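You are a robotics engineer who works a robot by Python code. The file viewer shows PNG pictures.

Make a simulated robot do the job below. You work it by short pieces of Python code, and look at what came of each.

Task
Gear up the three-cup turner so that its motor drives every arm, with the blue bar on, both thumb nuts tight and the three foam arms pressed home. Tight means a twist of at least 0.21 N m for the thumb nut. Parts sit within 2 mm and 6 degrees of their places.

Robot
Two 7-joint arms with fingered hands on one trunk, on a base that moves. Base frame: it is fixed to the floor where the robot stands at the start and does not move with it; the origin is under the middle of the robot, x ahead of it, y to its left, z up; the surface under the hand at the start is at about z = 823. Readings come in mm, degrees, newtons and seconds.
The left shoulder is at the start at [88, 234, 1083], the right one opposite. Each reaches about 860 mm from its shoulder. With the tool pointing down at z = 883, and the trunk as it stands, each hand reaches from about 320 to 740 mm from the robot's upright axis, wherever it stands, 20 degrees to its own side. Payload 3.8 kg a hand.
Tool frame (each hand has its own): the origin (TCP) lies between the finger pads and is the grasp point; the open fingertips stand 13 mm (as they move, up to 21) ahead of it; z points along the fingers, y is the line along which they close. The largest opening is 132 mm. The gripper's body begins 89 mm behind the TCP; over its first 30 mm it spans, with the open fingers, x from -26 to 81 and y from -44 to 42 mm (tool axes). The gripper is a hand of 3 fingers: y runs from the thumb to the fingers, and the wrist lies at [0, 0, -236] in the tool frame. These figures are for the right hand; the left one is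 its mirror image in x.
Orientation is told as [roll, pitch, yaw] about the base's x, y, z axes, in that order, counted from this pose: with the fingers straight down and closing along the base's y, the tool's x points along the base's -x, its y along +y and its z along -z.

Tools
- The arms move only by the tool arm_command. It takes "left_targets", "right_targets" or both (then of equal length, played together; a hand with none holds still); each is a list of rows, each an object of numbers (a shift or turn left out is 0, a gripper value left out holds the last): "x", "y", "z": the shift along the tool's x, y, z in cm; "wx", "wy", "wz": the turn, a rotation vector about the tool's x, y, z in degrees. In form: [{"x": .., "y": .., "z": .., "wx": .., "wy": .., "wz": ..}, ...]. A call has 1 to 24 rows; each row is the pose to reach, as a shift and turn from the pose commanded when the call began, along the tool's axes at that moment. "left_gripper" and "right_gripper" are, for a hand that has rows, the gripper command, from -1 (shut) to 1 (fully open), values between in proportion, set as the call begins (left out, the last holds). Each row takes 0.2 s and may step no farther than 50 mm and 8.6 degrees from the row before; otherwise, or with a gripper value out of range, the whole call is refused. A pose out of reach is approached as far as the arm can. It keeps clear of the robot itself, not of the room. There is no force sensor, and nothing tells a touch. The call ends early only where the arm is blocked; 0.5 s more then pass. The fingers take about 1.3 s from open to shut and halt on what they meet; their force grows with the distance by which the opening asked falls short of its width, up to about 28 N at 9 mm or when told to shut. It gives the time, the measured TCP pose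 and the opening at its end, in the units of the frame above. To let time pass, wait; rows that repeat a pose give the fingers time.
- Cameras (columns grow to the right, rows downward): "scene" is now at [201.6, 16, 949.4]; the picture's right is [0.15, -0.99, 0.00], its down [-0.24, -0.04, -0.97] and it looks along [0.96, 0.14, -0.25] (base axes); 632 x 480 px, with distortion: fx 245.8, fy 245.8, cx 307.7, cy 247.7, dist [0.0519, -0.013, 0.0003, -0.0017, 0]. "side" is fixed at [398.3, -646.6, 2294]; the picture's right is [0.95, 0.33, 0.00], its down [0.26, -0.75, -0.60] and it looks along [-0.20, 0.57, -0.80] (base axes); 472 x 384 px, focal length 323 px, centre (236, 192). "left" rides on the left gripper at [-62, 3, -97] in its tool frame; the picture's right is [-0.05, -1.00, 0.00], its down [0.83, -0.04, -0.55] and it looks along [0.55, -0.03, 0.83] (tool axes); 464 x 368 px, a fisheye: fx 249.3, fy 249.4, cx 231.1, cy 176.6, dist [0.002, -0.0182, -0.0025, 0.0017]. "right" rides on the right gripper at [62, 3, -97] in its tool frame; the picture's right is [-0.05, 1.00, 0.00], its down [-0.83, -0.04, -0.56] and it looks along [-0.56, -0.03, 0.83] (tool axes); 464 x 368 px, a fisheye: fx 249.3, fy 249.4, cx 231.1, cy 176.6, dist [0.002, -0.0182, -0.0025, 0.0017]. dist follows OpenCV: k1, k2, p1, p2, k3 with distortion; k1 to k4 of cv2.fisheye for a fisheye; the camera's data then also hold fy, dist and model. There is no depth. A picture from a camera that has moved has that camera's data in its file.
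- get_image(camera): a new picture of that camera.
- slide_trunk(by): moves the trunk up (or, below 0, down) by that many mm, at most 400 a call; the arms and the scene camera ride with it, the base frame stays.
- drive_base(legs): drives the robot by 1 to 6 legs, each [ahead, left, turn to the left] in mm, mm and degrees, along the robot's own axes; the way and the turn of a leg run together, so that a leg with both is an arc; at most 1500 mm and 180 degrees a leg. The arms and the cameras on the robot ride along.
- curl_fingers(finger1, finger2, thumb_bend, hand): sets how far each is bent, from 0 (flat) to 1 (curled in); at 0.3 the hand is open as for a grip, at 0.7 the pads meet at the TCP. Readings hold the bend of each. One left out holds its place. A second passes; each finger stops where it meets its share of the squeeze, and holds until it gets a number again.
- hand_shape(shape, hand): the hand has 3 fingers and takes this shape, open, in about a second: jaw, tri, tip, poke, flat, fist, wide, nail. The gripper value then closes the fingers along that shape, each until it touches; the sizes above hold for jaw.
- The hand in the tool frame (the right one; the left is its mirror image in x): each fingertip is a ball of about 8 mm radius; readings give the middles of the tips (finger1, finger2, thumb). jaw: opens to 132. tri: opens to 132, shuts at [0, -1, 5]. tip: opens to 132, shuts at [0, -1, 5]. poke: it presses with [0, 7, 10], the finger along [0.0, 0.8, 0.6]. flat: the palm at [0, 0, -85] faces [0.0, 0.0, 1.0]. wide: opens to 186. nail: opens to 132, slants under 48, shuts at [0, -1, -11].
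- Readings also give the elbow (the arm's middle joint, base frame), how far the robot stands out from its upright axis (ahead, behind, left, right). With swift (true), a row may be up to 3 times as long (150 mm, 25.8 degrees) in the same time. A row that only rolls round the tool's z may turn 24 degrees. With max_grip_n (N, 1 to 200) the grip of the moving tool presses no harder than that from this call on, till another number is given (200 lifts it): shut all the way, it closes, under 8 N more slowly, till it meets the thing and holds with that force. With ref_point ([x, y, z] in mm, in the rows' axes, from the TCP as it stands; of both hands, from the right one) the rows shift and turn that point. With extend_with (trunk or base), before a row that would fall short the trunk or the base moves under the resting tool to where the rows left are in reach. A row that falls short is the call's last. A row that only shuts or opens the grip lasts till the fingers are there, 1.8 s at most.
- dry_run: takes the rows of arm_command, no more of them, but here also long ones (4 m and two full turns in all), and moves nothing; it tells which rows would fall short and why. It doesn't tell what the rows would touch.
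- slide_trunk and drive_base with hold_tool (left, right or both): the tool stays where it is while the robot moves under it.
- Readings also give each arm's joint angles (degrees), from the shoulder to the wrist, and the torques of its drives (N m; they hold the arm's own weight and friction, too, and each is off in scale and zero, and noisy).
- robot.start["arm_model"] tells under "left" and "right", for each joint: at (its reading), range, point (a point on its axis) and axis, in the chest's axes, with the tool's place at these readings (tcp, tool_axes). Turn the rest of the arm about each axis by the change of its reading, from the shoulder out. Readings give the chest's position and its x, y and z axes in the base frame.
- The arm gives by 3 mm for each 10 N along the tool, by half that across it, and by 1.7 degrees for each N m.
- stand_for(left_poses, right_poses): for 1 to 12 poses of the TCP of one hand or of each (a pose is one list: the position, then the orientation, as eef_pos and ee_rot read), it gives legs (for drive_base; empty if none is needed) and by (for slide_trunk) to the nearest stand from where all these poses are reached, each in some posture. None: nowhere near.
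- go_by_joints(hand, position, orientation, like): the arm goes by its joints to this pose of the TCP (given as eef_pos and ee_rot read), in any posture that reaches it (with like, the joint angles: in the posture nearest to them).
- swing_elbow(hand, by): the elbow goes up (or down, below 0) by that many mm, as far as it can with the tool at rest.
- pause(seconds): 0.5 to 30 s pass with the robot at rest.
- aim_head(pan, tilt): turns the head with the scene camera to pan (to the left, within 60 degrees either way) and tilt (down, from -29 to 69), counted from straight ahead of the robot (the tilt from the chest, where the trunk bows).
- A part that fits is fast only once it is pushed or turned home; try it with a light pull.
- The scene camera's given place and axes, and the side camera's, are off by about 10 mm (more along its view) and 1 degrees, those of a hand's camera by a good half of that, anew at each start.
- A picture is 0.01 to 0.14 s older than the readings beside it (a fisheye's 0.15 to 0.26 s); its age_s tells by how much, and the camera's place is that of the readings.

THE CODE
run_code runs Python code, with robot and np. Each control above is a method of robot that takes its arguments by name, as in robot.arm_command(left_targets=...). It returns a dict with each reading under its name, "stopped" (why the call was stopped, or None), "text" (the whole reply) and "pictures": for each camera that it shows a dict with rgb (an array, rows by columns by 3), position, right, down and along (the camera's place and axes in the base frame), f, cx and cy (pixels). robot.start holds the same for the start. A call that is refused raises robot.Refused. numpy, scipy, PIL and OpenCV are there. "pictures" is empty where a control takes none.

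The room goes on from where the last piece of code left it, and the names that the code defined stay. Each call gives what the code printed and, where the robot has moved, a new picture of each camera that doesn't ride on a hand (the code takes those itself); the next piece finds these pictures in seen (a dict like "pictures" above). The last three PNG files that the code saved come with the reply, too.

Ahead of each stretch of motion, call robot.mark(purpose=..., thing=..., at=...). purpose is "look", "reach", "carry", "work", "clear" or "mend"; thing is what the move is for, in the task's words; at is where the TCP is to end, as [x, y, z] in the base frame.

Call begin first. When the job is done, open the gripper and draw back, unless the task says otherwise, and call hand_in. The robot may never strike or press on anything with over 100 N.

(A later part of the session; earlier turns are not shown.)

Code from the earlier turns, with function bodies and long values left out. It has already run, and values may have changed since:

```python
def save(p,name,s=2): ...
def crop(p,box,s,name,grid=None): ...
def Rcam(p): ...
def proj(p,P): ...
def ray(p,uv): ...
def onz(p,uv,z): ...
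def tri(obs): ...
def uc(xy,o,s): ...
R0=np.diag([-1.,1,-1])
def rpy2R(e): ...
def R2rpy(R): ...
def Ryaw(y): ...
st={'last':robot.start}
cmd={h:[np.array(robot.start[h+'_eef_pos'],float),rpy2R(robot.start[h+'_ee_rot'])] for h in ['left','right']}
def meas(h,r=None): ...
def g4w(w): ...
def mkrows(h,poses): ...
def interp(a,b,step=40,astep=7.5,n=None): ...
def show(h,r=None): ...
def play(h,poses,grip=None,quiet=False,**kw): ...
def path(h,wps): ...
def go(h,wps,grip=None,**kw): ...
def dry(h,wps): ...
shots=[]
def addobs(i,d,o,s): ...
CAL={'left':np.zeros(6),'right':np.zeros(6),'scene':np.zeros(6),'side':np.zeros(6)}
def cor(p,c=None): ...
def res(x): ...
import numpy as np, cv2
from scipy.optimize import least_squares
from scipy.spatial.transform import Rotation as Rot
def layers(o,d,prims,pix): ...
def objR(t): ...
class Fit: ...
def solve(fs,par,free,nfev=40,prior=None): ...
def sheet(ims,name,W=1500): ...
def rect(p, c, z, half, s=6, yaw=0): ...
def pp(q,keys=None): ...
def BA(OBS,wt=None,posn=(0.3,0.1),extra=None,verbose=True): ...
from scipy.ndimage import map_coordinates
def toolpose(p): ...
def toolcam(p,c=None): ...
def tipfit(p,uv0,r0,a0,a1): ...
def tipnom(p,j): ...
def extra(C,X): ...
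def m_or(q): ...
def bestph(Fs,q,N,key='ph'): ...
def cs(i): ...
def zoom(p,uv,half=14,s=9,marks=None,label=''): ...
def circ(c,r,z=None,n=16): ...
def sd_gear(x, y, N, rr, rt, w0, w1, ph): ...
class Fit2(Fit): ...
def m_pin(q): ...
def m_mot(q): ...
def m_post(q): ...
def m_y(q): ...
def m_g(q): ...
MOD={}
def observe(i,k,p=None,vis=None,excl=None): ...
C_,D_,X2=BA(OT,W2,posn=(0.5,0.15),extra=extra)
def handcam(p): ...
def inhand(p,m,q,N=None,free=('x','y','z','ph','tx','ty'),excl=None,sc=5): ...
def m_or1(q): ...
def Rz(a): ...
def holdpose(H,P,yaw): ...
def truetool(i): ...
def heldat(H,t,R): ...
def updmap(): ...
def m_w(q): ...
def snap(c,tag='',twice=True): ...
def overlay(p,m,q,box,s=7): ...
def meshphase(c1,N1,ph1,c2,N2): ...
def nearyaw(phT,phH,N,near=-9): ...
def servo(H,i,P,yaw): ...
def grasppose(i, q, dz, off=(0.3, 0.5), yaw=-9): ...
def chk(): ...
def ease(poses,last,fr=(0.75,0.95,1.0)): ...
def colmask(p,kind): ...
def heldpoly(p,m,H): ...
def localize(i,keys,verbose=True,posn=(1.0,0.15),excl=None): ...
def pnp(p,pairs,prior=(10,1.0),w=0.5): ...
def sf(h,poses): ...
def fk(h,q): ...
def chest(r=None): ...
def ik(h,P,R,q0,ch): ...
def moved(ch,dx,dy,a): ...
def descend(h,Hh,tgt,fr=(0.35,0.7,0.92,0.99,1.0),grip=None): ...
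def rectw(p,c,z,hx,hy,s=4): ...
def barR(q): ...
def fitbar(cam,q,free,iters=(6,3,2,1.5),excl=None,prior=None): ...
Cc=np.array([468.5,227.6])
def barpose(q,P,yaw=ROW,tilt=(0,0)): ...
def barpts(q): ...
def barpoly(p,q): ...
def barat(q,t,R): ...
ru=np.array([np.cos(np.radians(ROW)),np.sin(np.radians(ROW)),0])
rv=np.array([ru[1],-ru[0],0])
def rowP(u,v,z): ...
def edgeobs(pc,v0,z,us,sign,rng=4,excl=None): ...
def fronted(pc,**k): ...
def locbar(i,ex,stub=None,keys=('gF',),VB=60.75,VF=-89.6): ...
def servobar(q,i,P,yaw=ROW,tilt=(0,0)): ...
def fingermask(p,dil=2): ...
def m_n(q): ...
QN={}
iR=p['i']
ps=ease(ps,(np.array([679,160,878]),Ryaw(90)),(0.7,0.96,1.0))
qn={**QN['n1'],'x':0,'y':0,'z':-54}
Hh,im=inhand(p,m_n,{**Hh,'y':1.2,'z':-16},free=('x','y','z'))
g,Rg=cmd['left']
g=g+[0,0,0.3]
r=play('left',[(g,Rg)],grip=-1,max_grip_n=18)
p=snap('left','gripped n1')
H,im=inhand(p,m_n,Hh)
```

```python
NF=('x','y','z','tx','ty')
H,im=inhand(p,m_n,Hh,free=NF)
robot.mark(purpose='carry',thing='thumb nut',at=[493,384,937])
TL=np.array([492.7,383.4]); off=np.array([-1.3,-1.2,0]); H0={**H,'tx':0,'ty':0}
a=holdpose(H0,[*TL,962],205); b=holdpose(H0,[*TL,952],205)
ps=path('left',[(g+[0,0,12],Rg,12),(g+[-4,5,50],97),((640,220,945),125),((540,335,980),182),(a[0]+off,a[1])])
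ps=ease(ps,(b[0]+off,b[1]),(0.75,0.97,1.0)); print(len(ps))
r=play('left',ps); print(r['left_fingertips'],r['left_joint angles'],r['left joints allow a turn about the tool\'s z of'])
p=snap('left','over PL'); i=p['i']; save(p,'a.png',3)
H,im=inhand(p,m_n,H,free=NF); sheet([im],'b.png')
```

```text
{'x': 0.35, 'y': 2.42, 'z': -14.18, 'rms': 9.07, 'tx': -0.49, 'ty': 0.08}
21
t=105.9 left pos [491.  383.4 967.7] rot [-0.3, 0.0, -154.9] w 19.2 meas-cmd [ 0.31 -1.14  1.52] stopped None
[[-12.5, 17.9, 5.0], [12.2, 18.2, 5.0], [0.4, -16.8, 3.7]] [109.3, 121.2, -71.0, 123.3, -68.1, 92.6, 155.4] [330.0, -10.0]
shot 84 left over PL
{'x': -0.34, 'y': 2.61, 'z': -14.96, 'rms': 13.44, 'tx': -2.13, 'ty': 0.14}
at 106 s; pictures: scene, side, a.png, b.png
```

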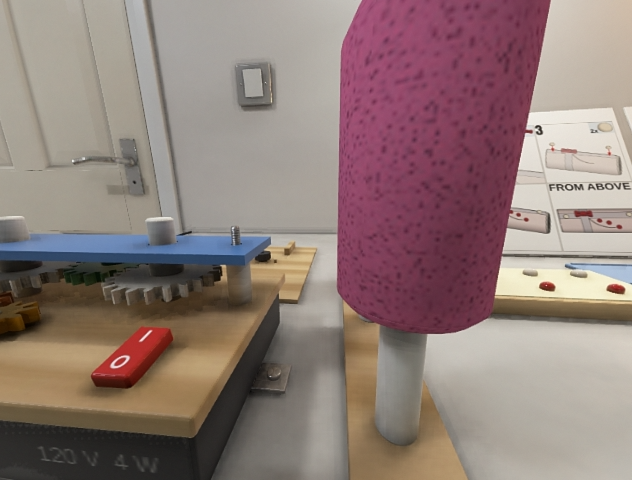

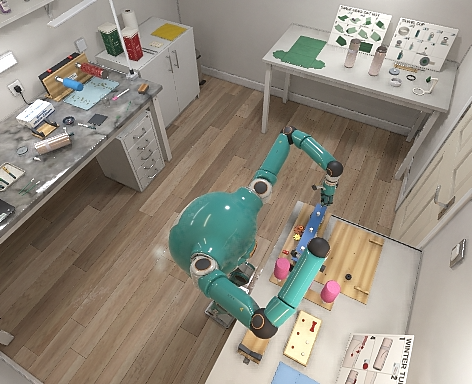

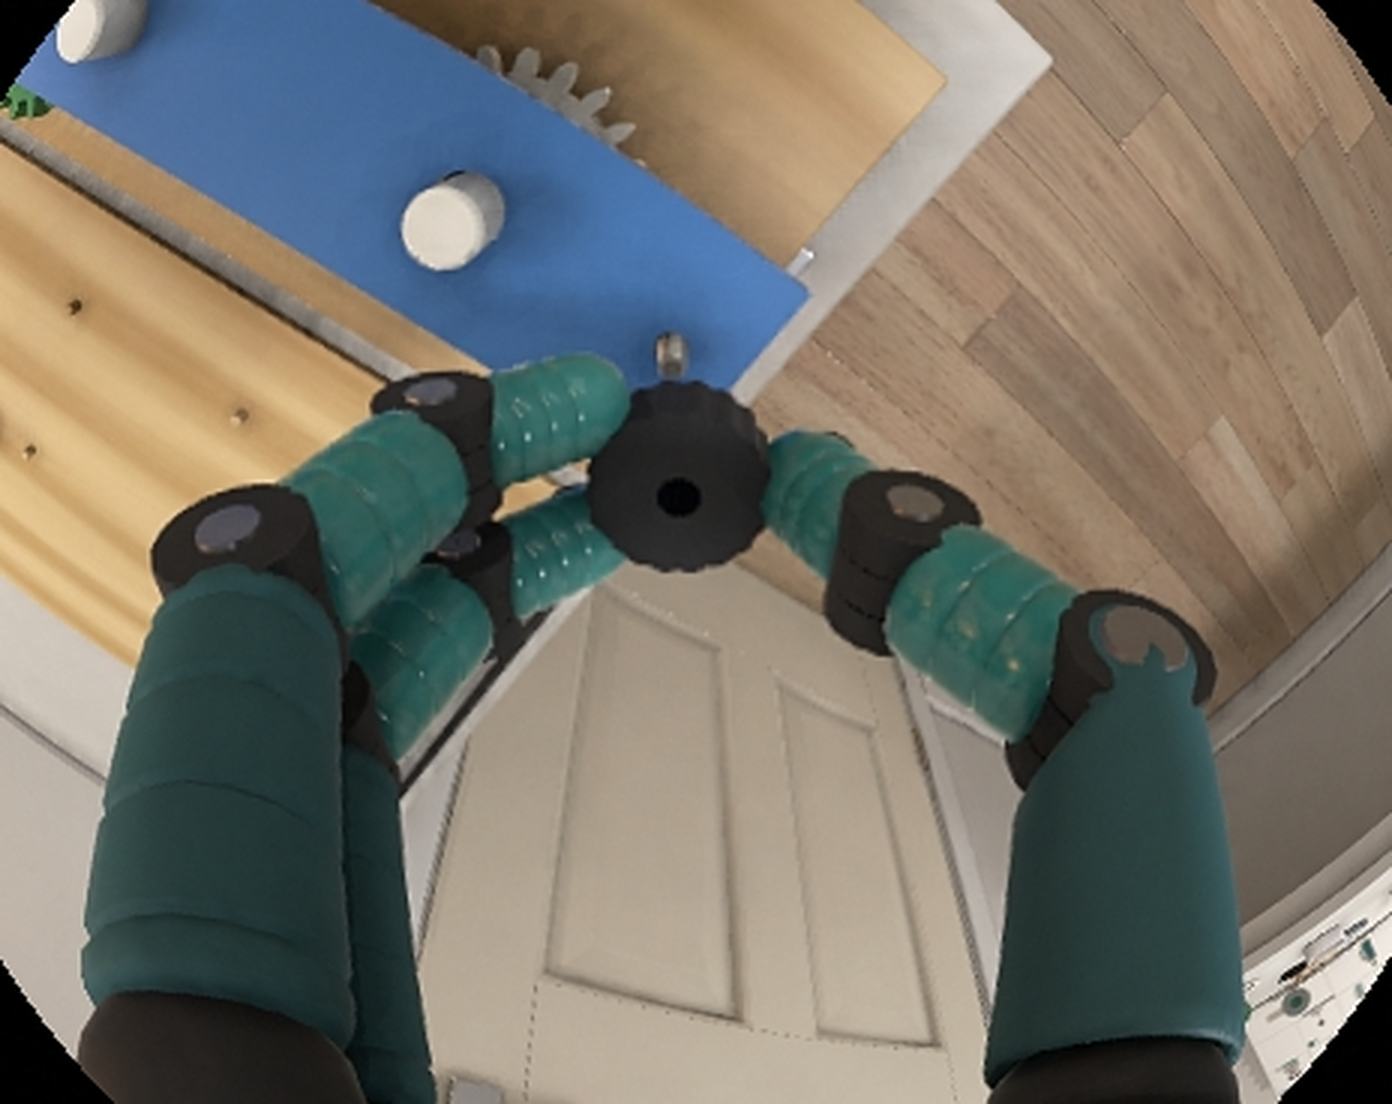

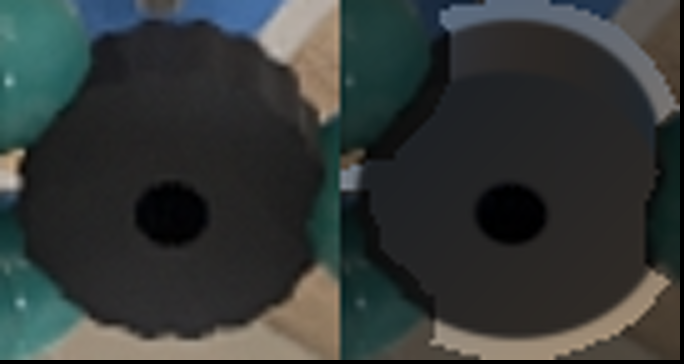

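```python
ZT=909.8
def m_stub(q): return [('cyl',-16.5,-1,8.0),('cyl',0,0,6.9)]
def m_stud(q): return [('cyl',-11.5,-0.6,2.95),('cyl',0,0,2.3)]
for k,P in [('sA',(484.8,331.4)),('sC',(468.7,227.6)),('sE',(451.0,114.0))]: MOD[k]=(m_stub,dict(x=P[0],y=P[1],z=926.4,blur=0.38),-3)
for k,P in [('tL',(492.7,383.4)),('tR',(442.7,62.1))]: MOD[k]=(m_stud,dict(x=P[0],y=P[1],z=921.3,blur=0.38),-5)
def baredges(pc,excl=None,rng=3):
    im=pc['rgb'].astype(float); ch=cv2.GaussianBlur(im[...,2]-im[...,0],(0,0),0.5); fm=fingermask(pc,5)|(cv2.dilate((im.max(2)<70).astype(np.uint8),np.ones((9,9),np.uint8))>0)|(cv2.dilate((im[...,0]-im[...,1]>60).astype(np.uint8),np.ones((5,5),np.uint8))>0); out=[]
    ts=np.arange(-rng,rng+.01,0.1); cpos=pc['position']-[*Cc,0]
    L_=[(rowP([u],s_*27.2,ZT)[0],s_*rv) for s_ in(1,-1) for u in np.arange(-180,171,2.5)]+[(rowP([u],v,ZT)[0],np.sign(u)*ru) for u in(173.5,-183.4) for v in np.arange(-24,25,2.5)]
    for P,n in L_:
        if (pc['position']-P)@n>0: P=P-[0,0,6]   # side face visible: outline is the lower edge
        uv=proj(pc,P+np.outer(ts,n)); c=uv[len(ts)//2]
        if not(4<c[0]<459 and 4<c[1]<363) or fm[int(c[1]),int(c[0])] or np.hypot(c[0]-231,c[1]-177)>258: continue
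        val=map_coordinates(ch,[uv[:,1],uv[:,0]],order=1); hi,lo=val[:8].mean(),val[-8:].mean()
        if hi-lo<45 or hi<35: continue
        j=np.nonzero(((val[:-1]-(hi+lo)/2)*(val[1:]-(hi+lo)/2))<=0)[0]
        if len(j)==1: out.append((*P,*n,*(uv[j[0]]+uv[j[0]+1])/2))
    return np.array(out)
def loc2(i,keys,excl=None,posn=(1.8,0.2)):
    p=shots[i]; c=p['cam']; D=np.zeros(6)
    for it in range(3):
        pc=cor(p,CAL[c]+D); e=baredges(pc,rng=5 if it==0 else 2.5); vis=[]
        ob=[(observe(i,k,pc,vis,excl)[0],np.array([MOD[k][1]['x'],MOD[k][1]['y'],MOD[k][1]['z']+MOD[k][2]])) for k in keys]
        def f(D):
            pc=cor(p,CAL[c]+D); out=[D/np.repeat(posn,3)]
            if len(e): 
                d=ray(pc,e[:,6:]); X=pc['position']+d*((e[:,2]-pc['position'][2])/d[:,2])[:,None]; out.append(((X-e[:,:3])*e[:,3:6]).sum(1)/1.3)
            out+=[(proj(pc,X)[0]-uv)/0.4 for uv,X in ob]; return np.concatenate(out)
        s=least_squares(f,D,loss='soft_l1'); D=s.x
    D_[i]=D; print('D',D,'edges',len(e),round(float(np.std(s.fun[6:6+len(e)])*1.3),2),np.round(s.fun[len(s.fun)-2*len(ob):]*0.4,2)); return vis
def nutfit(p,H,prior={'tx':(0,1.5),'ty':(0,0.8)}):
    hc=handcam(p); q={**H}; F=Fit2(hc,m_n,q); q=solve(F,q,['x','y','z']); F=Fit2(hc,m_n,q); q=solve(F,q,list(NF),prior={k:(v[0],v[1]/5) for k,v in prior.items()}); pp(q,list(NF)+['rms']); return q,F.vis(q,5)
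H,im=nutfit(shots[83],H); H,im=nutfit(shots[84],H)
ex=[heldpoly(shots[84],m_n,H)]
vis=loc2(84,['sA','tL','sC'],ex); print(heldat(H,*truetool(84)),TL)
sheet([cv2.resize(v,None,fx=2,fy=2) for v in vis]+[im,zoom(shots[84],(224,120),14,12,proj(cs(84),np.vstack([circ([*TL,921.3],2.3),circ([*TL,ZT],3.3)])))],'a.png')
```

```text
{'x': 0.4, 'y': 2.49, 'z': -14.12, 'rms': 9.05, 'tx': -0.15, 'ty': 0.0}
{'x': -0.28, 'y': 2.69, 'z': -14.89, 'rms': 13.57, 'tx': -1.63, 'ty': -0.0}
D [ 3.84  1.82 -0.72 -0.1   0.05  0.  ] edges 93 0.07 [-0.28  0.5   0.18 -0.33  0.51 -0.49]
(array([492.96, 386.25, 953.02]), array([  -1.96,    0.07, -154.9 ])) [492.7 383.4]
at 106 s; pictures: a.png
```

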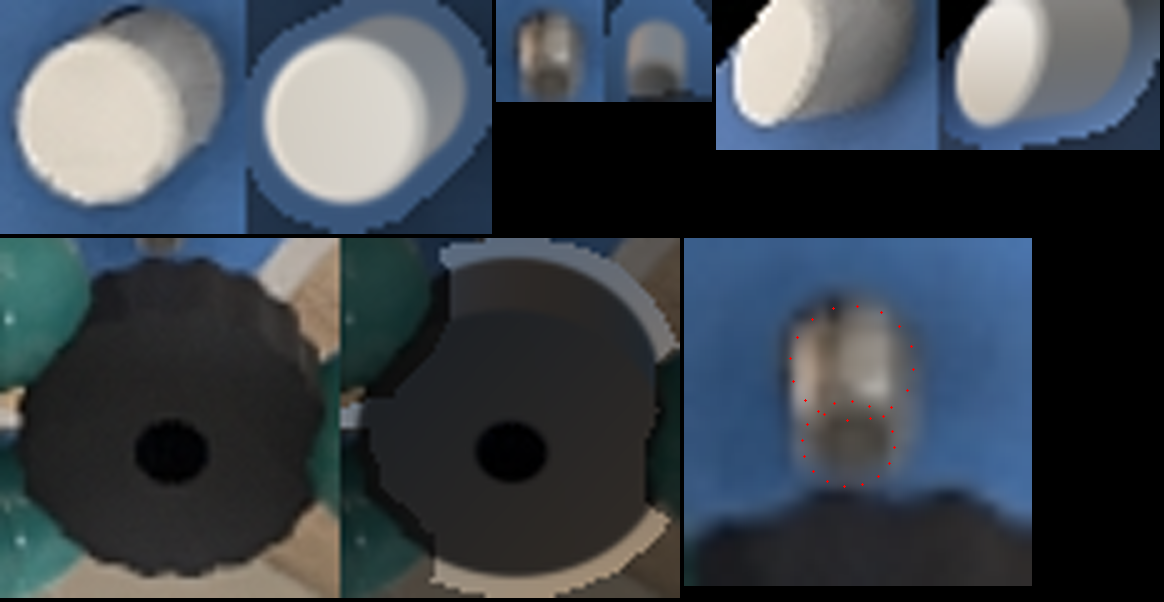

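```python
vis=loc2(79,['sC','sE','tR','gF'])
rows=[]
for j in [14,15,17,23,25,27,37,38,40,42,46,47,48,50,53,54,55,57,61,62,63,71,73,75,77,79,84]:
    t,R=truetool(j); t2,R2=toolpose(shots[j]); yw_=R2rpy(R)[2]; c=shots[j].get('cmd',[t*np.nan])[0]
    print(j,round(yw_),'true-camread',t-t2,'true-read',t-shots[j]['tcp'],'true-cmd',t-c,'drot',R2rpy(R)-R2rpy(R2))
```

```text
D [ 0.2  -0.21 -0.96  0.07  0.19 -0.09] edges 141 0.16 [-0.51  0.21 -0.46 -0.19 -0.29  0.28 -0.35 -0.27]
14 -1 true-camread [-0.38 -0.07  0.97] true-read [0.07 1.46 1.43] true-cmd [nan nan nan] drot [-0.13  0.17 -0.05]
15 -1 true-camread [-1.6   0.82  1.61] true-read [-0.45  1.89  0.96] true-cmd [nan nan nan] drot [ 0.18  0.07 -0.01]
17 -1 true-camread [-0.53  1.22 -0.6 ] true-read [-0.39  0.2  -1.26] true-cmd [nan nan nan] drot [ 0.07  0.01 -0.1 ]
23 -8 true-camread [-0.11  0.43 -0.81] true-read [-0.54  0.11 -0.95] true-cmd [ 0.42  0.53 -0.5 ] drot [-0.04 -0.   -0.1 ]
25 -8 true-camread [-0.26 -0.89 -0.8 ] true-read [ 0.22  1.24 -0.71] true-cmd [0.88 0.65 0.22] drot [-0.09 -0.   -0.06]
27 -8 true-camread [-1.59  0.14 -0.7 ] true-read [-0.01  0.45 -0.91] true-cmd [1.05 0.86 0.63] drot [ 0.01  0.07 -0.06]
37 17 true-camread [0.47 1.79 0.32] true-read [0.62 1.86 0.52] true-cmd [1.13 1.6  1.08] drot [-0.03  0.   -0.25]
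38 16 true-camread [ 0.72  0.46 -0.38] true-read [1.79 2.18 0.69] true-cmd [1.52 1.14 1.28] drot [-0.14  0.01 -0.23]
40 16 true-camread [ 0.06  1.81 -0.14] true-read [ 0.43  0.88 -0.58] true-cmd [1.36 1.03 2.42] drot [-0.1   0.03 -0.26]
42 -1 true-camread [1.99 0.38 0.26] true-read [ 1.61  1.68 -0.26] true-cmd [-1.88  3.35  0.54] drot [ 0.07 -0.07 -0.13]
46 2 true-camread [0.43 0.68 0.74] true-read [0.72 1.08 0.49] true-cmd [0.4  1.29 0.57] drot [-0.19  0.15 -0.38]
47 5 true-camread [-0.38  1.97  1.58] true-read [-0.11  0.51  1.18] true-cmd [1.02 1.47 1.54] drot [ 0.03  0.07 -0.3 ]
48 5 true-camread [ 0.19  1.55 -0.44] true-read [ 0.63  2.16 -0.86] true-cmd [1.35 1.72 2.  ] drot [-0.18  0.01 -0.42]
50 -9 true-camread [ 0.89  0.67 -0.76] true-read [ 0.93  0.45 -0.91] true-cmd [2.03 1.75 0.09] drot [-0.01 -0.09 -0.04]
53 -28 true-camread [-0.02  0.92  0.26] true-read [-0.76  1.63 -0.38] true-cmd [-0.05  1.35  0.54] drot [ 0.14  0.03 -0.06]
54 -32 true-camread [-0.65  0.76  1.2 ] true-read [-0.09  0.99 -0.51] true-cmd [0.11 0.88 0.01] drot [ 0.03  0.05 -0.14]
55 -32 true-camread [-1.04  0.43  0.63] true-read [ 0.29  1.08 -0.47] true-cmd [0.59 1.08 1.74] drot [ 0.04  0.06 -0.03]
57 -9 true-camread [-0.16 -1.23  0.  ] true-read [-0.49 -0.06 -0.4 ] true-cmd [ 1.21 -0.66 -0.8 ] drot [-0.05 -0.    0.02]
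61 -1 true-camread [-0.76 -0.39  0.72] true-read [-0.9   0.54 -1.03] true-cmd [ 0.88 -0.05 -0.86] drot [-0.05  0.04 -0.11]
62 -1 true-camread [-0.37  0.1   0.68] true-read [-0.27  0.51 -0.59] true-cmd [ 1.62 -0.09  0.07] drot [0.04 0.03 0.12]
63 -1 true-camread [ 0.63 -0.19 -0.02] true-read [ 0.85 -0.33  0.76] true-cmd [ 1.74 -0.24  1.22] drot [ 0.07 -0.01  0.25]
71 82 true-camread [1.02 0.75 1.56] true-read [ 1.4   1.1  -0.24] true-cmd [1.82 1.19 0.55] drot [-0.34 -0.07 -0.05]
73 81 true-camread [0.57 0.96 1.05] true-read [ 1.09  2.43 -0.35] true-cmd [2.48 1.8  0.63] drot [-0.08 -0.08 -0.05]
75 81 true-camread [0.93 0.25 1.06] true-read [1.29 1.43 1.81] true-cmd [2.47 1.2  0.99] drot [-0.13 -0.14 -0.15]
77 81 true-camread [0.55 1.12 0.42] true-read [ 1.71  1.2  -0.68] true-cmd [2.29 1.27 2.3 ] drot [-0.1  -0.09 -0.02]
79 78 true-camread [0.67 0.73 0.62] true-read [ 1.28  1.76 -0.23] true-cmd [2.36 1.53 1.05] drot [-0.1  -0.08  0.18]
84 -155 true-camread [-0.73  4.06  1.73] true-read [0.59 5.08 0.22] true-cmd [0.9  3.94 1.74] drot [-0.05  0.09  0.03]
at 106 s; pictures: none, as the robot has not moved
```

```python
H.update(x=0.05,y=2.62,z=-14.5,tx=-1.0,ty=0.0); print(heldat(H,*truetool(84)))
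poses=[servo(H,84,[*TL,z],205) for z in (944,934,927,923.5,922.7)]
r=play('left',poses); print(r['left_joint torques'])
p=snap('left','nut at PL'); i=p['i']; save(p,'a.png',2)
H2,im=nutfit(p,H); vis=loc2(i,['sA'],ex); print(heldat(H,*truetool(i)),TL)
```

```text
(array([492.63, 386.17, 953.41]), array([  -1.32,    0.07, -154.9 ]))
t=107.1 left pos [492.  383.3 937.7] rot [1.3, 0.1, -154.9] w 19.2 meas-cmd [1.37 1.22 2.29] stopped None
[4.54, 3.02, 4.92, -1.93, -0.04, -0.12, 0.06]
shot 85 left nut at PL
{'x': -0.09, 'y': 2.91, 'z': -14.62, 'rms': 9.28, 'tx': -0.58, 'ty': -0.03}
D [ 3.12  2.63 -0.57  0.01  0.07 -0.1 ] edges 70 0.15 [-0.03  0.29]
(array([492.22, 383.48, 923.81]), array([   0.32,    0.12, -154.98])) [492.7 383.4]
at 107 s; pictures: scene, side, a.png
```

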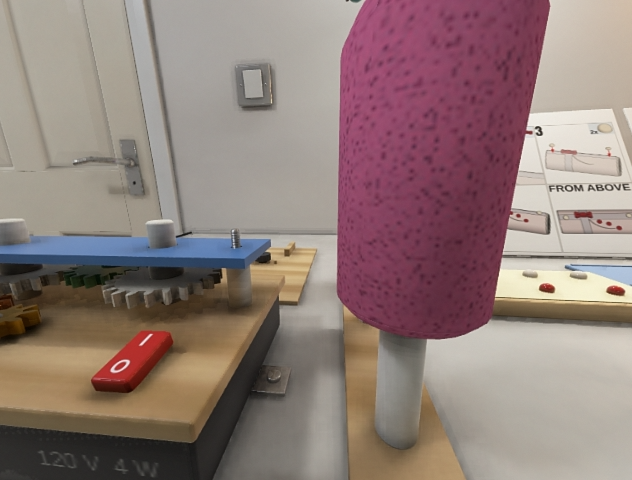

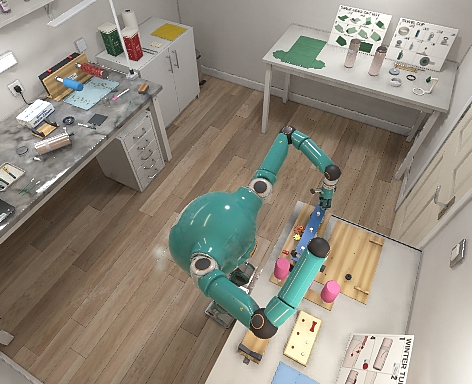

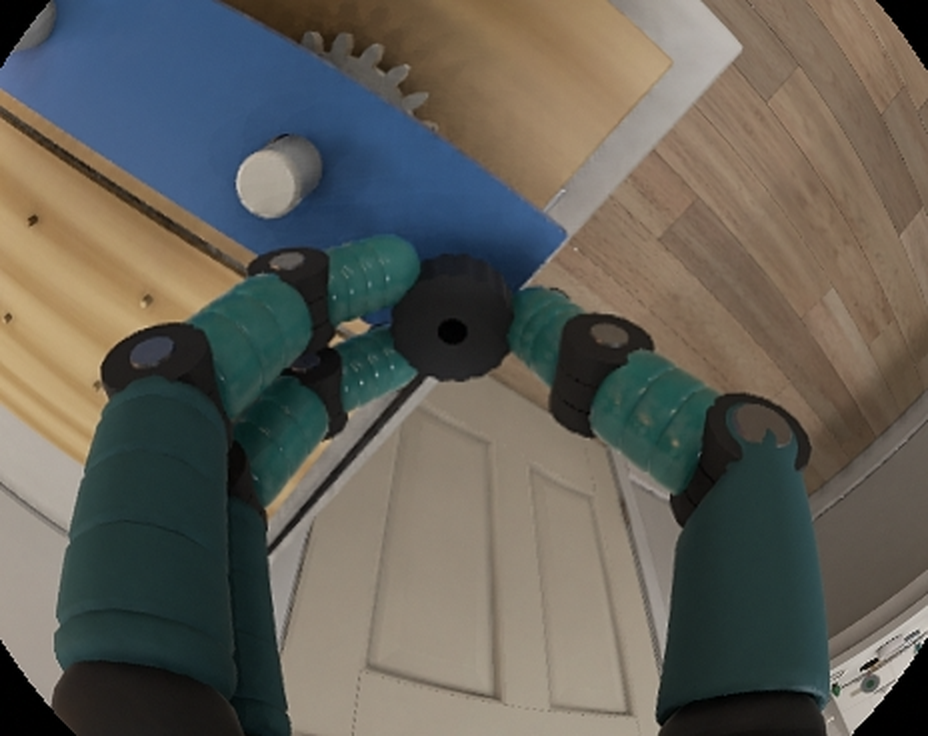

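```python
H.update(x=0.0,y=2.75,z=-14.55,tx=-0.7)
c1,Rc=cmd['left']; c1=c1+[0.3,0,0]
r=play('left',[(c1+[0,0,-d],Rc) for d in (2,3.8,4.6,4.8)]); print(r['left_joint torques'])
p=snap('left','nut on PL'); i=p['i']; save(p,'a.png',2)
H2,im=nutfit(p,H); vis=loc2(i,['sA'],ex); print(heldat(H,*truetool(i)),TL)
```

```text
t=108.0 left pos [491.7 381.7 931.4] rot [1.3, 0.1, -154.9] w 19.2 meas-cmd [ 0.77 -0.38  0.79] stopped None
[4.26, 3.75, 4.98, -2.08, -0.07, -0.19, 0.01]
shot 86 left nut on PL
{'x': -0.01, 'y': 2.99, 'z': -14.5, 'rms': 10.9, 'tx': -0.27, 'ty': -0.1}
D [-0.62  0.47 -1.6   0.04  0.03  0.1 ] edges 67 0.17 [-0.31  0.89]
(array([492.12, 378.52, 918.78]), array([   0.56,    0.1 , -155.03])) [492.7 383.4]
at 108 s; pictures: scene, side, a.png
```

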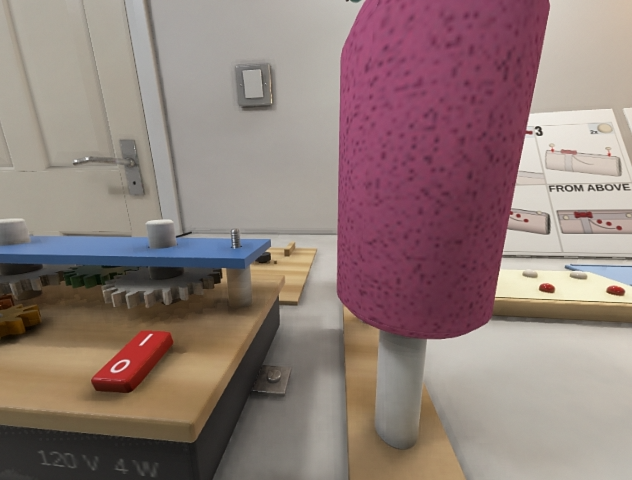

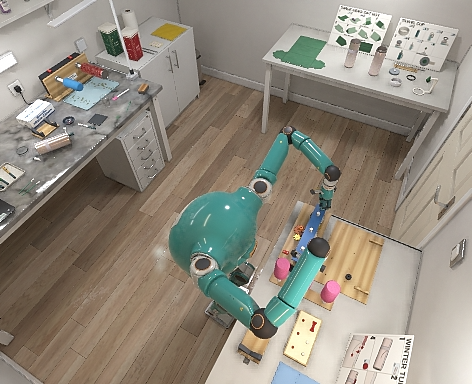

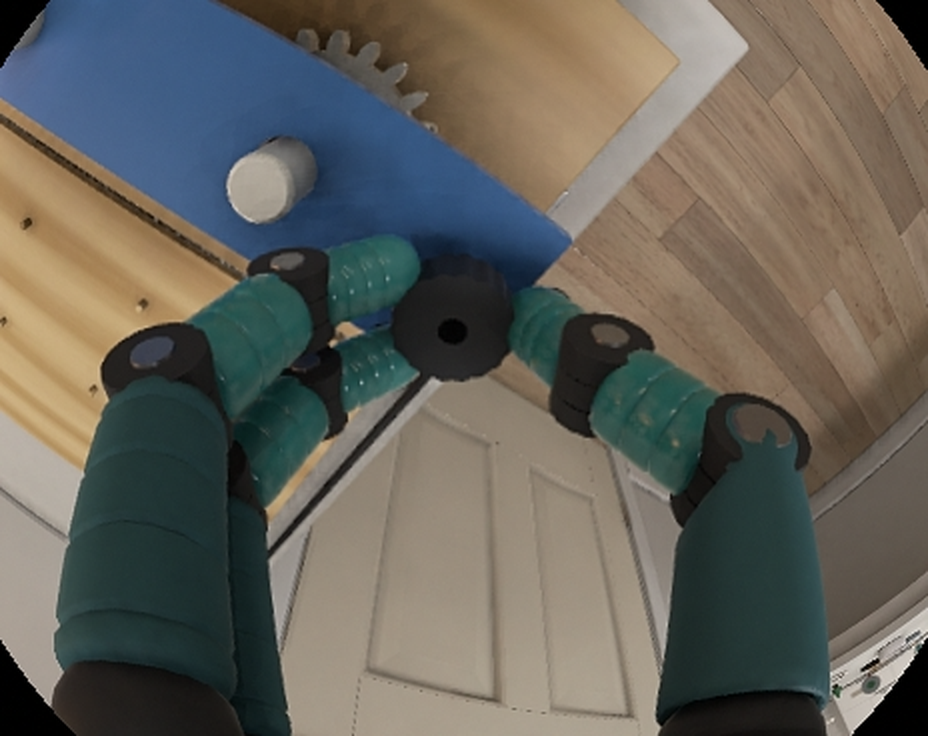

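```python
def Dfrom(i,t,R):
    # D that puts the tool at (t,R) for shot i
    p=shots[i]; c=p['cam']
    def f(D):
        D_[i]=D; tt,RR=truetool(i); return np.r_[tt-t,Rot.from_matrix(RR.T@R).as_rotvec(degrees=True)]
    return least_squares(f,np.zeros(6)).x
def loc2(i,keys,excl=None,posn=(2.0,0.2),guess=None):
    p=shots[i]; c=p['cam']; D=np.zeros(6)
    if guess is not None: D=Dfrom(i,guess,toolpose(p)[1])
    D0=D.copy()
    for it in range(3):
        pc=cor(p,CAL[c]+D); e=baredges(pc,rng=5 if it==0 else 2.5); vis=[]; ob=[]
        for k in keys:
            try: ob.append((observe(i,k,pc,vis,excl)[0],np.array([MOD[k][1]['x'],MOD[k][1]['y'],MOD[k][1]['z']+MOD[k][2]])))
            except Exception: pass
        def f(D):
            pc=cor(p,CAL[c]+D); out=[(D-D0)/np.repeat(posn,3)]
            if len(e): 
                d=ray(pc,e[:,6:]); X=pc['position']+d*((e[:,2]-pc['position'][2])/d[:,2])[:,None]; out.append(((X-e[:,:3])*e[:,3:6]).sum(1)/1.3)
            out+=[(proj(pc,X)[0]-uv)/0.4 for uv,X in ob]; return np.concatenate(out)
        s=least_squares(f,D,loss='soft_l1'); D=s.x
    D_[i]=D; nend=int((np.abs(e[:,3:6]@ru)>.5).sum()) if len(e) else 0
    print('D',D,'edges',len(e),nend,round(float(np.std(s.fun[6:6+len(e)])*1.3),2),np.round(s.fun[len(s.fun)-2*len(ob):]*0.4,2),'true-cmd',truetool(i)[0]-p['cmd'][0]); return vis
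for j in (85,86):
    vis=loc2(j,['sA'],ex,guess=shots[j]['cmd'][0]+[0.9,3.9,1.7]); print(heldat(H,*truetool(j)),TL)
```

```text
D [ 3.25  2.75 -0.63  0.04  0.03 -0.09] edges 71 3 0.16 [-0.06  0.26] true-cmd [0.35 4.14 2.93]
(array([492.31, 383.43, 923.86]), array([   0.65,    0.09, -155.01])) [492.7 383.4]
D [3.45 2.77 0.34 0.02 0.02 0.01] edges 66 2 0.13 [-0.08  0.21] true-cmd [0.63 4.19 2.25]
(array([492.9 , 383.5 , 918.38]), array([   0.61,    0.11, -154.97])) [492.7 383.4]
at 108 s; pictures: none, as the robot has not moved
```

```python
c1,Rc=cmd['left']
r=play('left',[(c1+[0,0,-d],Rc) for d in (1.5,2.3,2.5)]); print(r['left_joint torques'])
p=snap('left','nut on PL'); i=p['i']
H2,im=nutfit(p,H); vis=loc2(i,['sA'],ex,guess=p['cmd'][0]+[0.6,4.1,2.3]); print(heldat(H,*truetool(i)),TL)
```

```text
t=108.7 left pos [491.2 382.7 930.3] rot [1.3, 0.1, -154.9] w 19.1 meas-cmd [0.27 0.62 2.19] stopped None
[5.14, 3.75, 5.73, -2.49, -0.24, -0.41, 0.04]
shot 87 left nut on PL
{'x': 0.23, 'y': 2.89, 'z': -14.62, 'rms': 10.66, 'tx': -0.2, 'ty': -0.02}
D [3.81 1.8  0.26 0.03 0.02 0.03] edges 68 1 0.13 [-0.06  0.16] true-cmd [0.   4.47 2.07]
(array([492.23, 383.79, 915.7 ]), array([   0.53,    0.02, -154.96])) [492.7 383.4]
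at 109 s; pictures: scene, side
```

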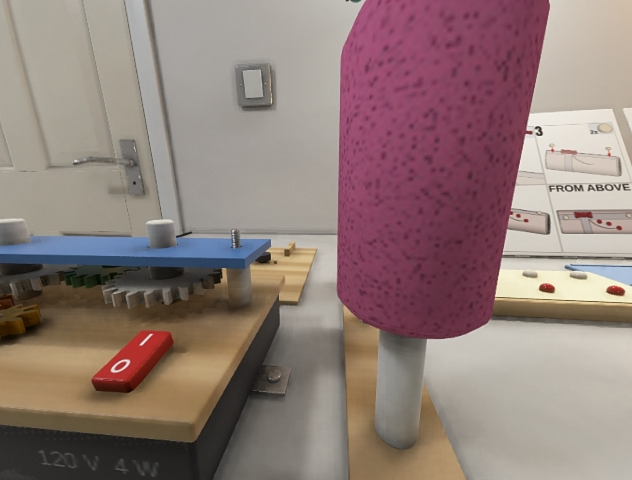

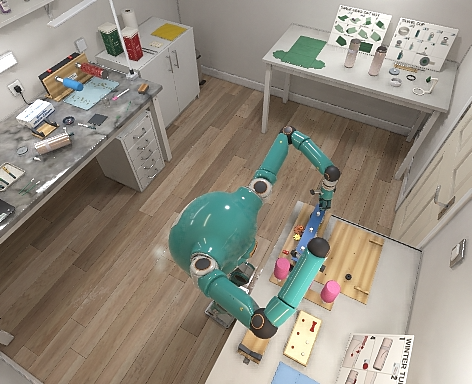

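```python
c1,Rc=cmd['left']
r=play('left',[(c1+[0.1,-0.1,-d],Rc) for d in (1.5,2.3,2.5)]); print(r['left_joint torques'])
p=snap('left','nut on PL'); i=p['i']
H2,im=nutfit(p,H); vis=loc2(i,['sA'],ex,guess=p['cmd'][0]+[0.6,4.1,2.3]); print(heldat(H,*truetool(i)),TL); save(p,'a.png',2)
```

```text
t=109.5 left pos [491.9 383.3 929. ] rot [1.3, 0.2, -154.9] w 19.2 meas-cmd [0.87 1.32 3.39] stopped None
[3.45, 3.13, 4.22, -1.55, -0.2, -0.42, 0.08]
shot 88 left nut on PL
{'x': 0.35, 'y': 2.81, 'z': -13.87, 'rms': 9.76, 'tx': -0.1, 'ty': -0.01}
D [3.29 2.3  0.47 0.02 0.03 0.05] edges 69 1 0.13 [-0.12  0.26] true-cmd [0.06 4.43 3.55]
(array([492.43, 383.61, 914.69]), array([   0.72,    0.09, -154.95])) [492.7 383.4]
at 110 s; pictures: scene, side, a.png
```

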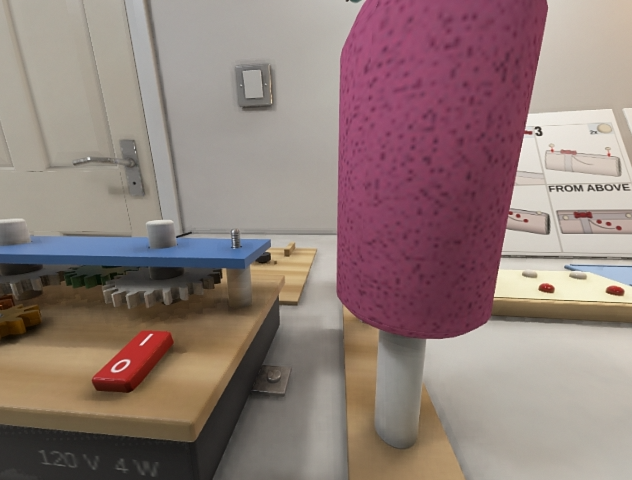

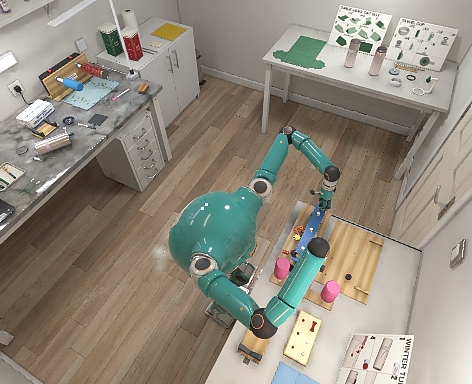

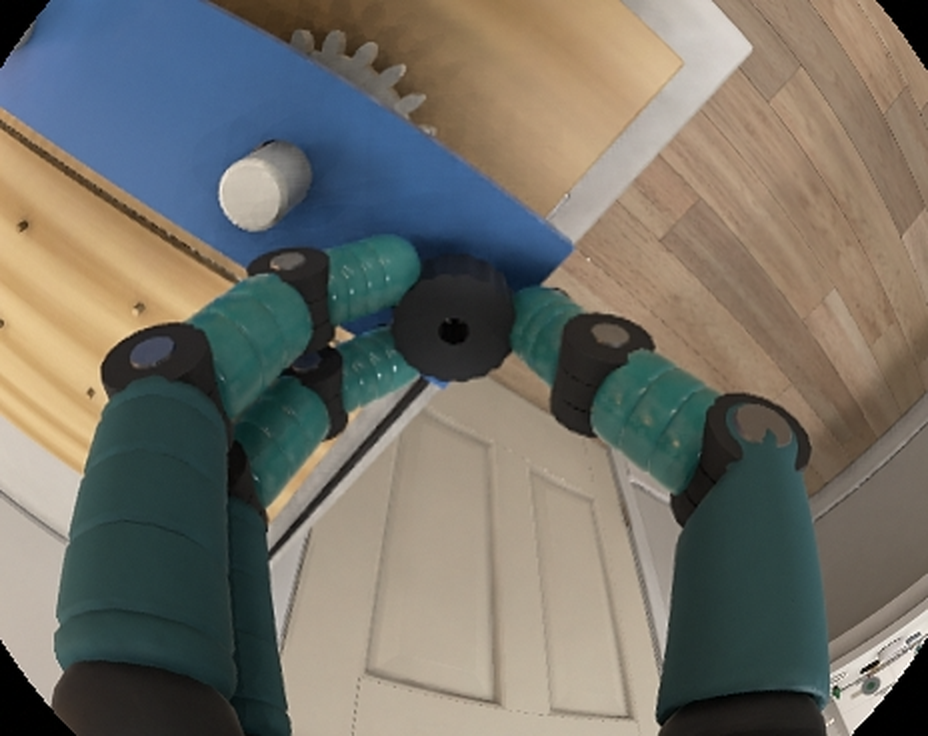

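```python
robot.mark(purpose='work',thing='thumb nut',at=[492,383,927])
NO=np.array([0.6,1.5,-6.0])
def turnposes(h,ang,dz=0.0,step=22,level=True):
    c,Rc=cmd[h]; piv=c+Rc@R0@NO; n=int(np.ceil(abs(ang)/step)); out=[]
    y0=R2rpy(Rc)[2]
    for k in range(1,n+1):
        f=k/n; R=Rz(ang*f)@Rc; out.append((piv-R@R0@NO+[0,0,dz*f],R))
    return out
try:
    r=play('left',turnposes('left',-320,-1.3,20))
except robot.Refused as e: print('refused',e)
print(st['last']['left_joint angles'],st['last']['left_joint torques'],st['last']['left_fingertips'])
```

```text
t=113.1 left pos [489.6 381.8 928. ] rot [1.3, -0.1, -114.9] w 19.2 meas-cmd [-0.35  0.31  3.69] stopped None
[115.6, 122.4, -83.7, 127.3, -73.2, 85.7, -163.8] [3.24, 1.43, 4.02, -2.19, -0.32, -0.27, -0.02] [[-12.5, 17.9, 5.0], [11.5, 17.4, 4.7], [0.4, -16.8, 3.7]]
at 113 s; pictures: scene, side
```

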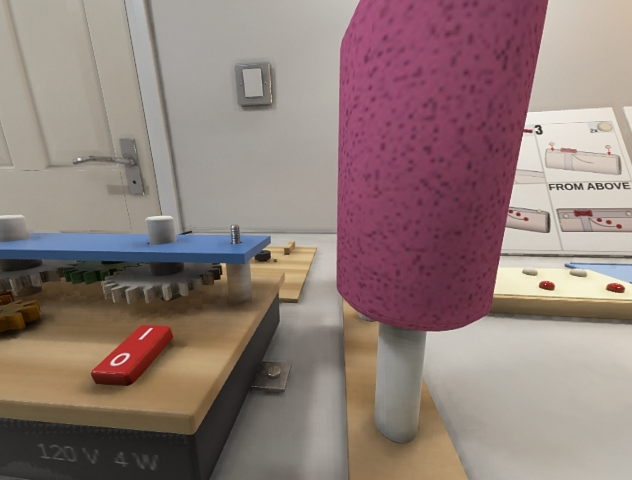

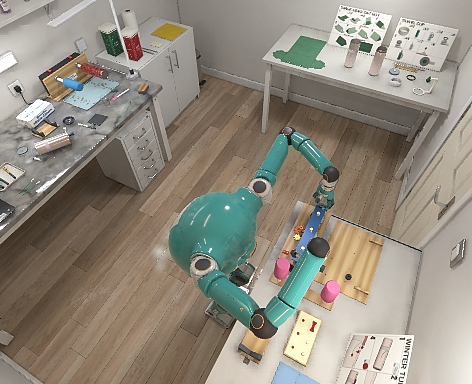

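```python
def loc3(i,keys,excl,guess,dyaws=(0,2,4,6,8,10,12),posn=(2.0,0.25)):
    p=shots[i]; c=p['cam']; R=toolpose(p)[1]; best=None
    for dy in dyaws:
        D=Dfrom(i,guess,Rz(dy)@R); n=len(baredges(cor(p,CAL[c]+D),rng=2.5))
        if best is None or n>best[0]: best=(n,dy)
    Dg=Dfrom(i,guess,Rz(best[1])@R); D=Dg.copy(); t0=guess
    for it in range(4):
        pc=cor(p,CAL[c]+D); e=baredges(pc,rng=5 if it<2 else 2.5); ob=[]; vis=[]
        for k in (keys if it>0 else []):
            try: ob.append((observe(i,k,pc,vis,excl)[0],np.array([MOD[k][1]['x'],MOD[k][1]['y'],MOD[k][1]['z']+MOD[k][2]])))
            except Exception: pass
        def f(D):
            D_[i]=D; t,RR=truetool(i); w=Rot.from_matrix(RR@(Rz(best[1])@R).T).as_rotvec(degrees=True); w2=Rot.from_matrix(Rz(-w[2])@RR@(Rz(best[1])@R).T).as_rotvec(degrees=True)
            pc=cor(p,CAL[c]+D); out=[(t-t0)/posn[0],w2[:2]/posn[1],[w[2]/3]]
            d=ray(pc,e[:,6:]); X=pc['position']+d*((e[:,2]-pc['position'][2])/d[:,2])[:,None]; out.append(((X-e[:,:3])*e[:,3:6]).sum(1)/1.3)
            out+=[(proj(pc,X)[0]-uv)/0.4 for uv,X in ob]; return np.concatenate(out)
        s=least_squares(f,D,loss='soft_l1'); D=s.x
    D_[i]=D; t,RR=truetool(i); print('edges',len(e),int((np.abs(e[:,3:6]@ru)>.5).sum()),round(float(np.std(s.fun[6:6+len(e)])*1.3),2),np.round(s.fun[len(s.fun)-2*len(ob):]*0.4,2),'true',t,R2rpy(RR),'true-cmd',t-p['cmd'][0]); return vis
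p=snap('left','stroke1'); i=p['i']; save(p,'a.png',2)
H2,im=nutfit(p,H); vis=loc3(i,['sA'],ex,p['cmd'][0]+[0.3,3.5,3.5]); print(heldat(H2,*truetool(i)),TL)
sheet([zoom(shots[j],(226,160),38,7) for j in (88,i)],'b.png')
```

```text
shot 89 left stroke1
{'x': 0.47, 'y': 2.62, 'z': -13.45, 'rms': 7.0, 'tx': -0.51, 'ty': -0.43}
edges 38 0 0.1 [-0.1   0.01] true [490.09 384.51 927.1 ] [   1.39   -0.03 -111.94] true-cmd [0.15 3.03 2.79]
(array([492.65, 382.97, 913.72]), array([   0.88,   -0.46, -111.95])) [492.7 383.4]
at 113 s; pictures: a.png, b.png
```

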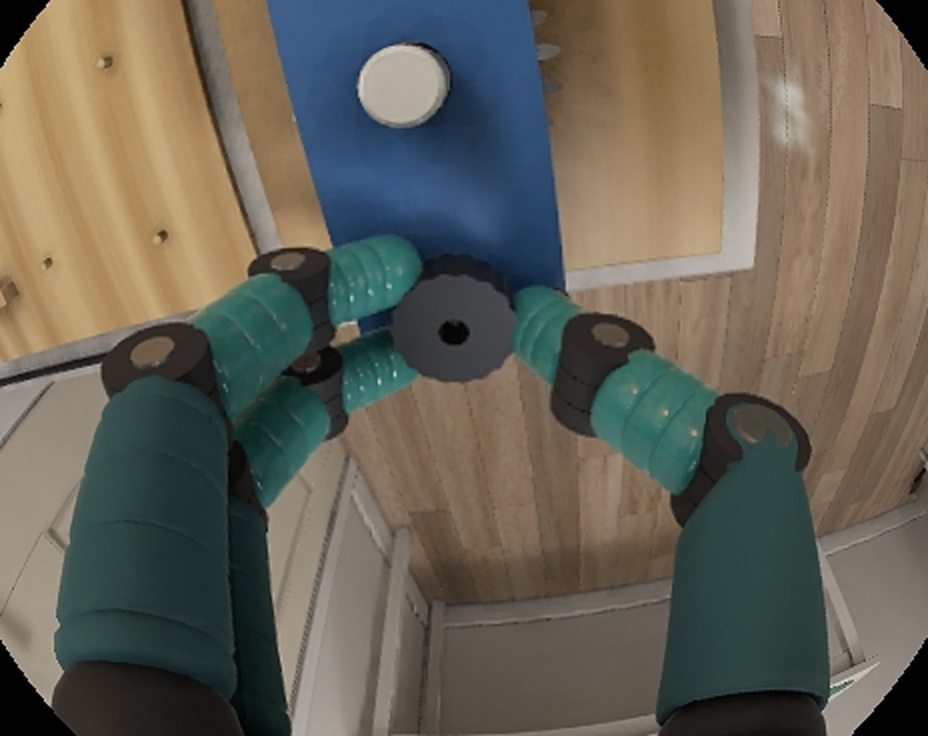

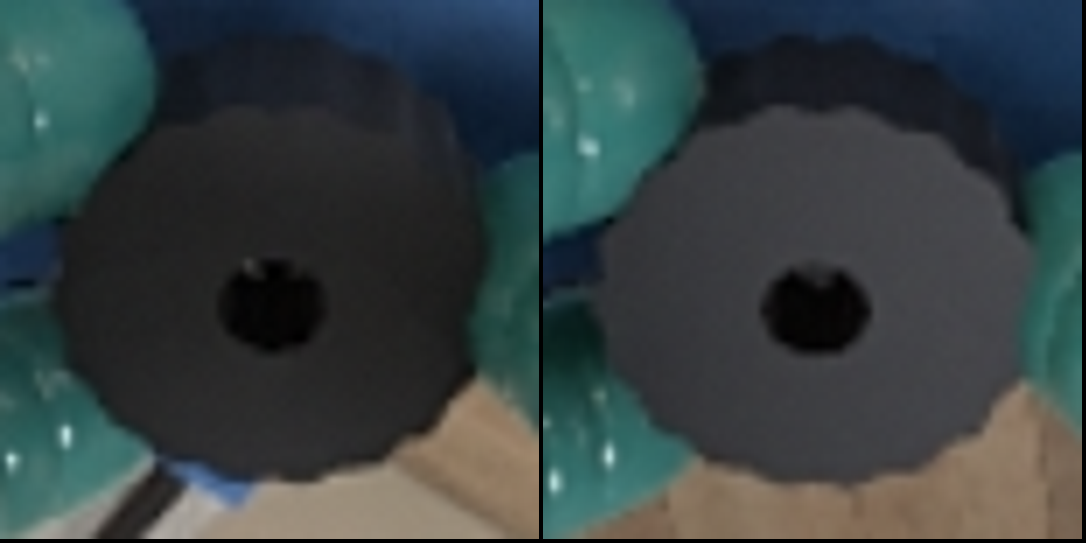

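```python
def rewind(h,ang,dz,w=32):
    c,Rc=cmd[h]; first=[(c+[0,0,dz*0.6],Rc),(c+[0,0,dz],Rc)]
    cmd[h]=[c+[0,0,dz],Rc]; ps=first+turnposes(h,ang,0,23.5); cmd[h]=[c,Rc]
    return play(h,ps,grip=g4w(w))
def regrip(h,n=18):
    c,Rc=cmd[h]; r=play(h,[(c,Rc)],grip=-1,max_grip_n=n); print('   tips',r[h+'_fingertips'],'tq',r[h+'_joint torques']); return r
r=rewind('left',320,1.9); print(r['left_joint angles'])
r=regrip('left')
p=snap('left','regrip1'); i=p['i']; save(p,'a.png',2)
H2,im=nutfit(p,H); vis=loc3(i,['sA'],ex,p['cmd'][0]+[0.3,4.2,2],dyaws=(0,)); print(heldat(H2,*truetool(i)),TL)
```

```text
t=116.8 left pos [491.  382.9 926.7] rot [1.3, 0.0, -154.9] w 30.4 meas-cmd [-0.03  0.92  0.49] stopped None
[108.4, 122.1, -78.6, 126.2, -71.8, 83.9, 155.0]
t=118.1 left pos [491.2 383.4 925.4] rot [1.2, 0.1, -155.1] w 20.6 meas-cmd [ 0.17  1.42 -0.81] stopped None
   tips [[-12.4, 18.9, 5.4], [12.2, 18.0, 5.1], [-0.4, -15.9, 4.1]] tq [4.86, 4.06, 5.39, -1.92, 0.31, -0.2, 0.05]
shot 90 left regrip1
{'x': 1.08, 'y': 3.19, 'z': -12.12, 'rms': 8.71, 'tx': -0.08, 'ty': -0.05}
edges 67 1 0.13 [-0.04  0.16] true [491.31 387.13 927.4 ] [   1.22    0.01 -155.27] true-cmd [0.28 5.15 1.19]
(array([491.78, 383.54, 915.35]), array([   1.15,   -0.03, -155.27])) [492.7 383.4]
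at 118 s; pictures: scene, side, a.png
```

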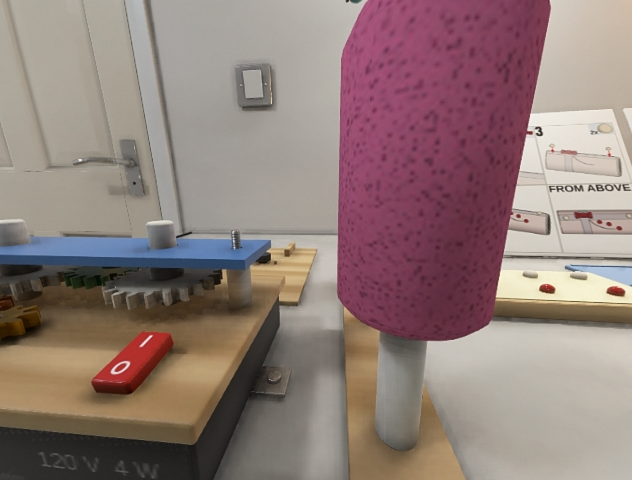

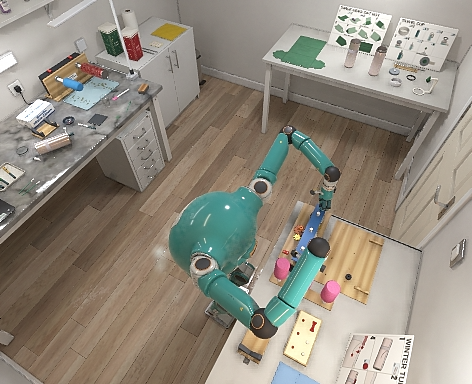

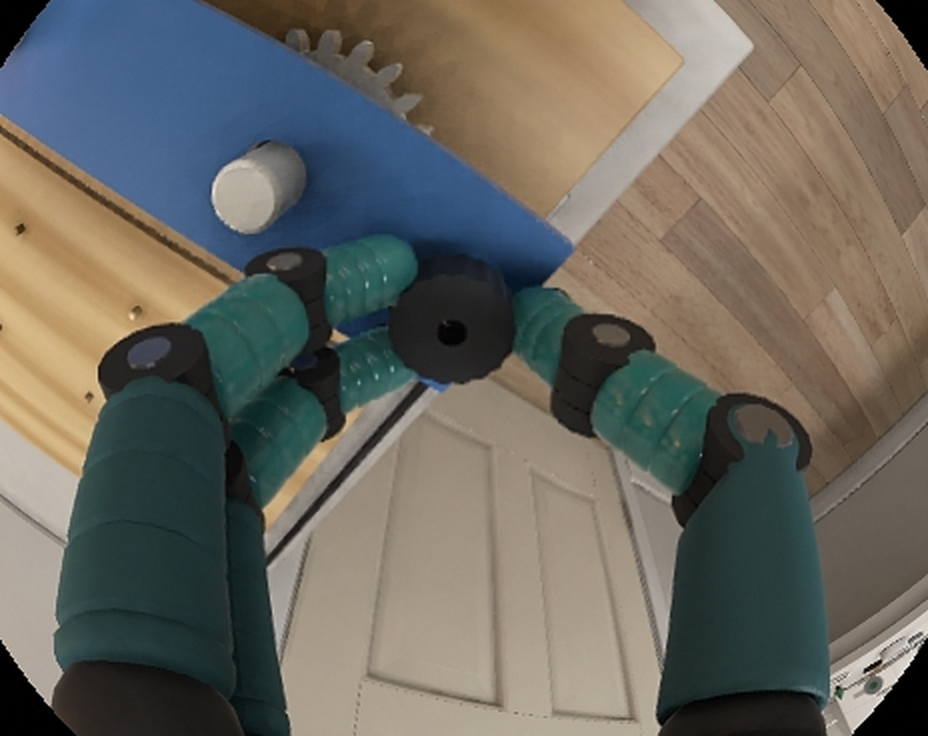

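```python
r=play('left',turnposes('left',-320,-1.9,21.5)); print(r['left_joint torques'],r['left_fingertips'])
p=snap('left','stroke2'); i=p['i']
H2,im=nutfit(p,H); vis=loc3(i,['sA'],ex,p['cmd'][0]+[0.2,3.1,2.8]); print(heldat(H2,*truetool(i)),TL)
def boost(im): return np.clip(im.astype(float)*2.2,0,255).astype(np.uint8)
sheet([boost(zoom(shots[j],(226,160),38,5)) for j in (88,89,90,i)],'b.png',1700)
```

```text
t=121.6 left pos [489.9 382.7 925. ] rot [1.4, 0.0, -115.3] w 19.6 meas-cmd [-0.05  1.21  0.69] stopped None
[4.66, 2.0, 5.3, -1.65, 0.0, -0.2, 0.0] [[-12.2, 17.9, 5.3], [11.8, 16.3, 5.5], [0.3, -18.2, 4.1]]
shot 91 left stroke2
{'x': 1.23, 'y': 2.55, 'z': -12.49, 'rms': 9.29, 'tx': -0.35, 'ty': -0.27}
edges 43 0 0.13 [-0.19  0.06] true [490.64 385.37 924.55] [   1.32    0.   -113.28] true-cmd [0.69 3.89 0.24]
(array([492.76, 383.13, 912.13]), array([   0.96,   -0.27, -113.28])) [492.7 383.4]
at 122 s; pictures: scene, side, b.png
```

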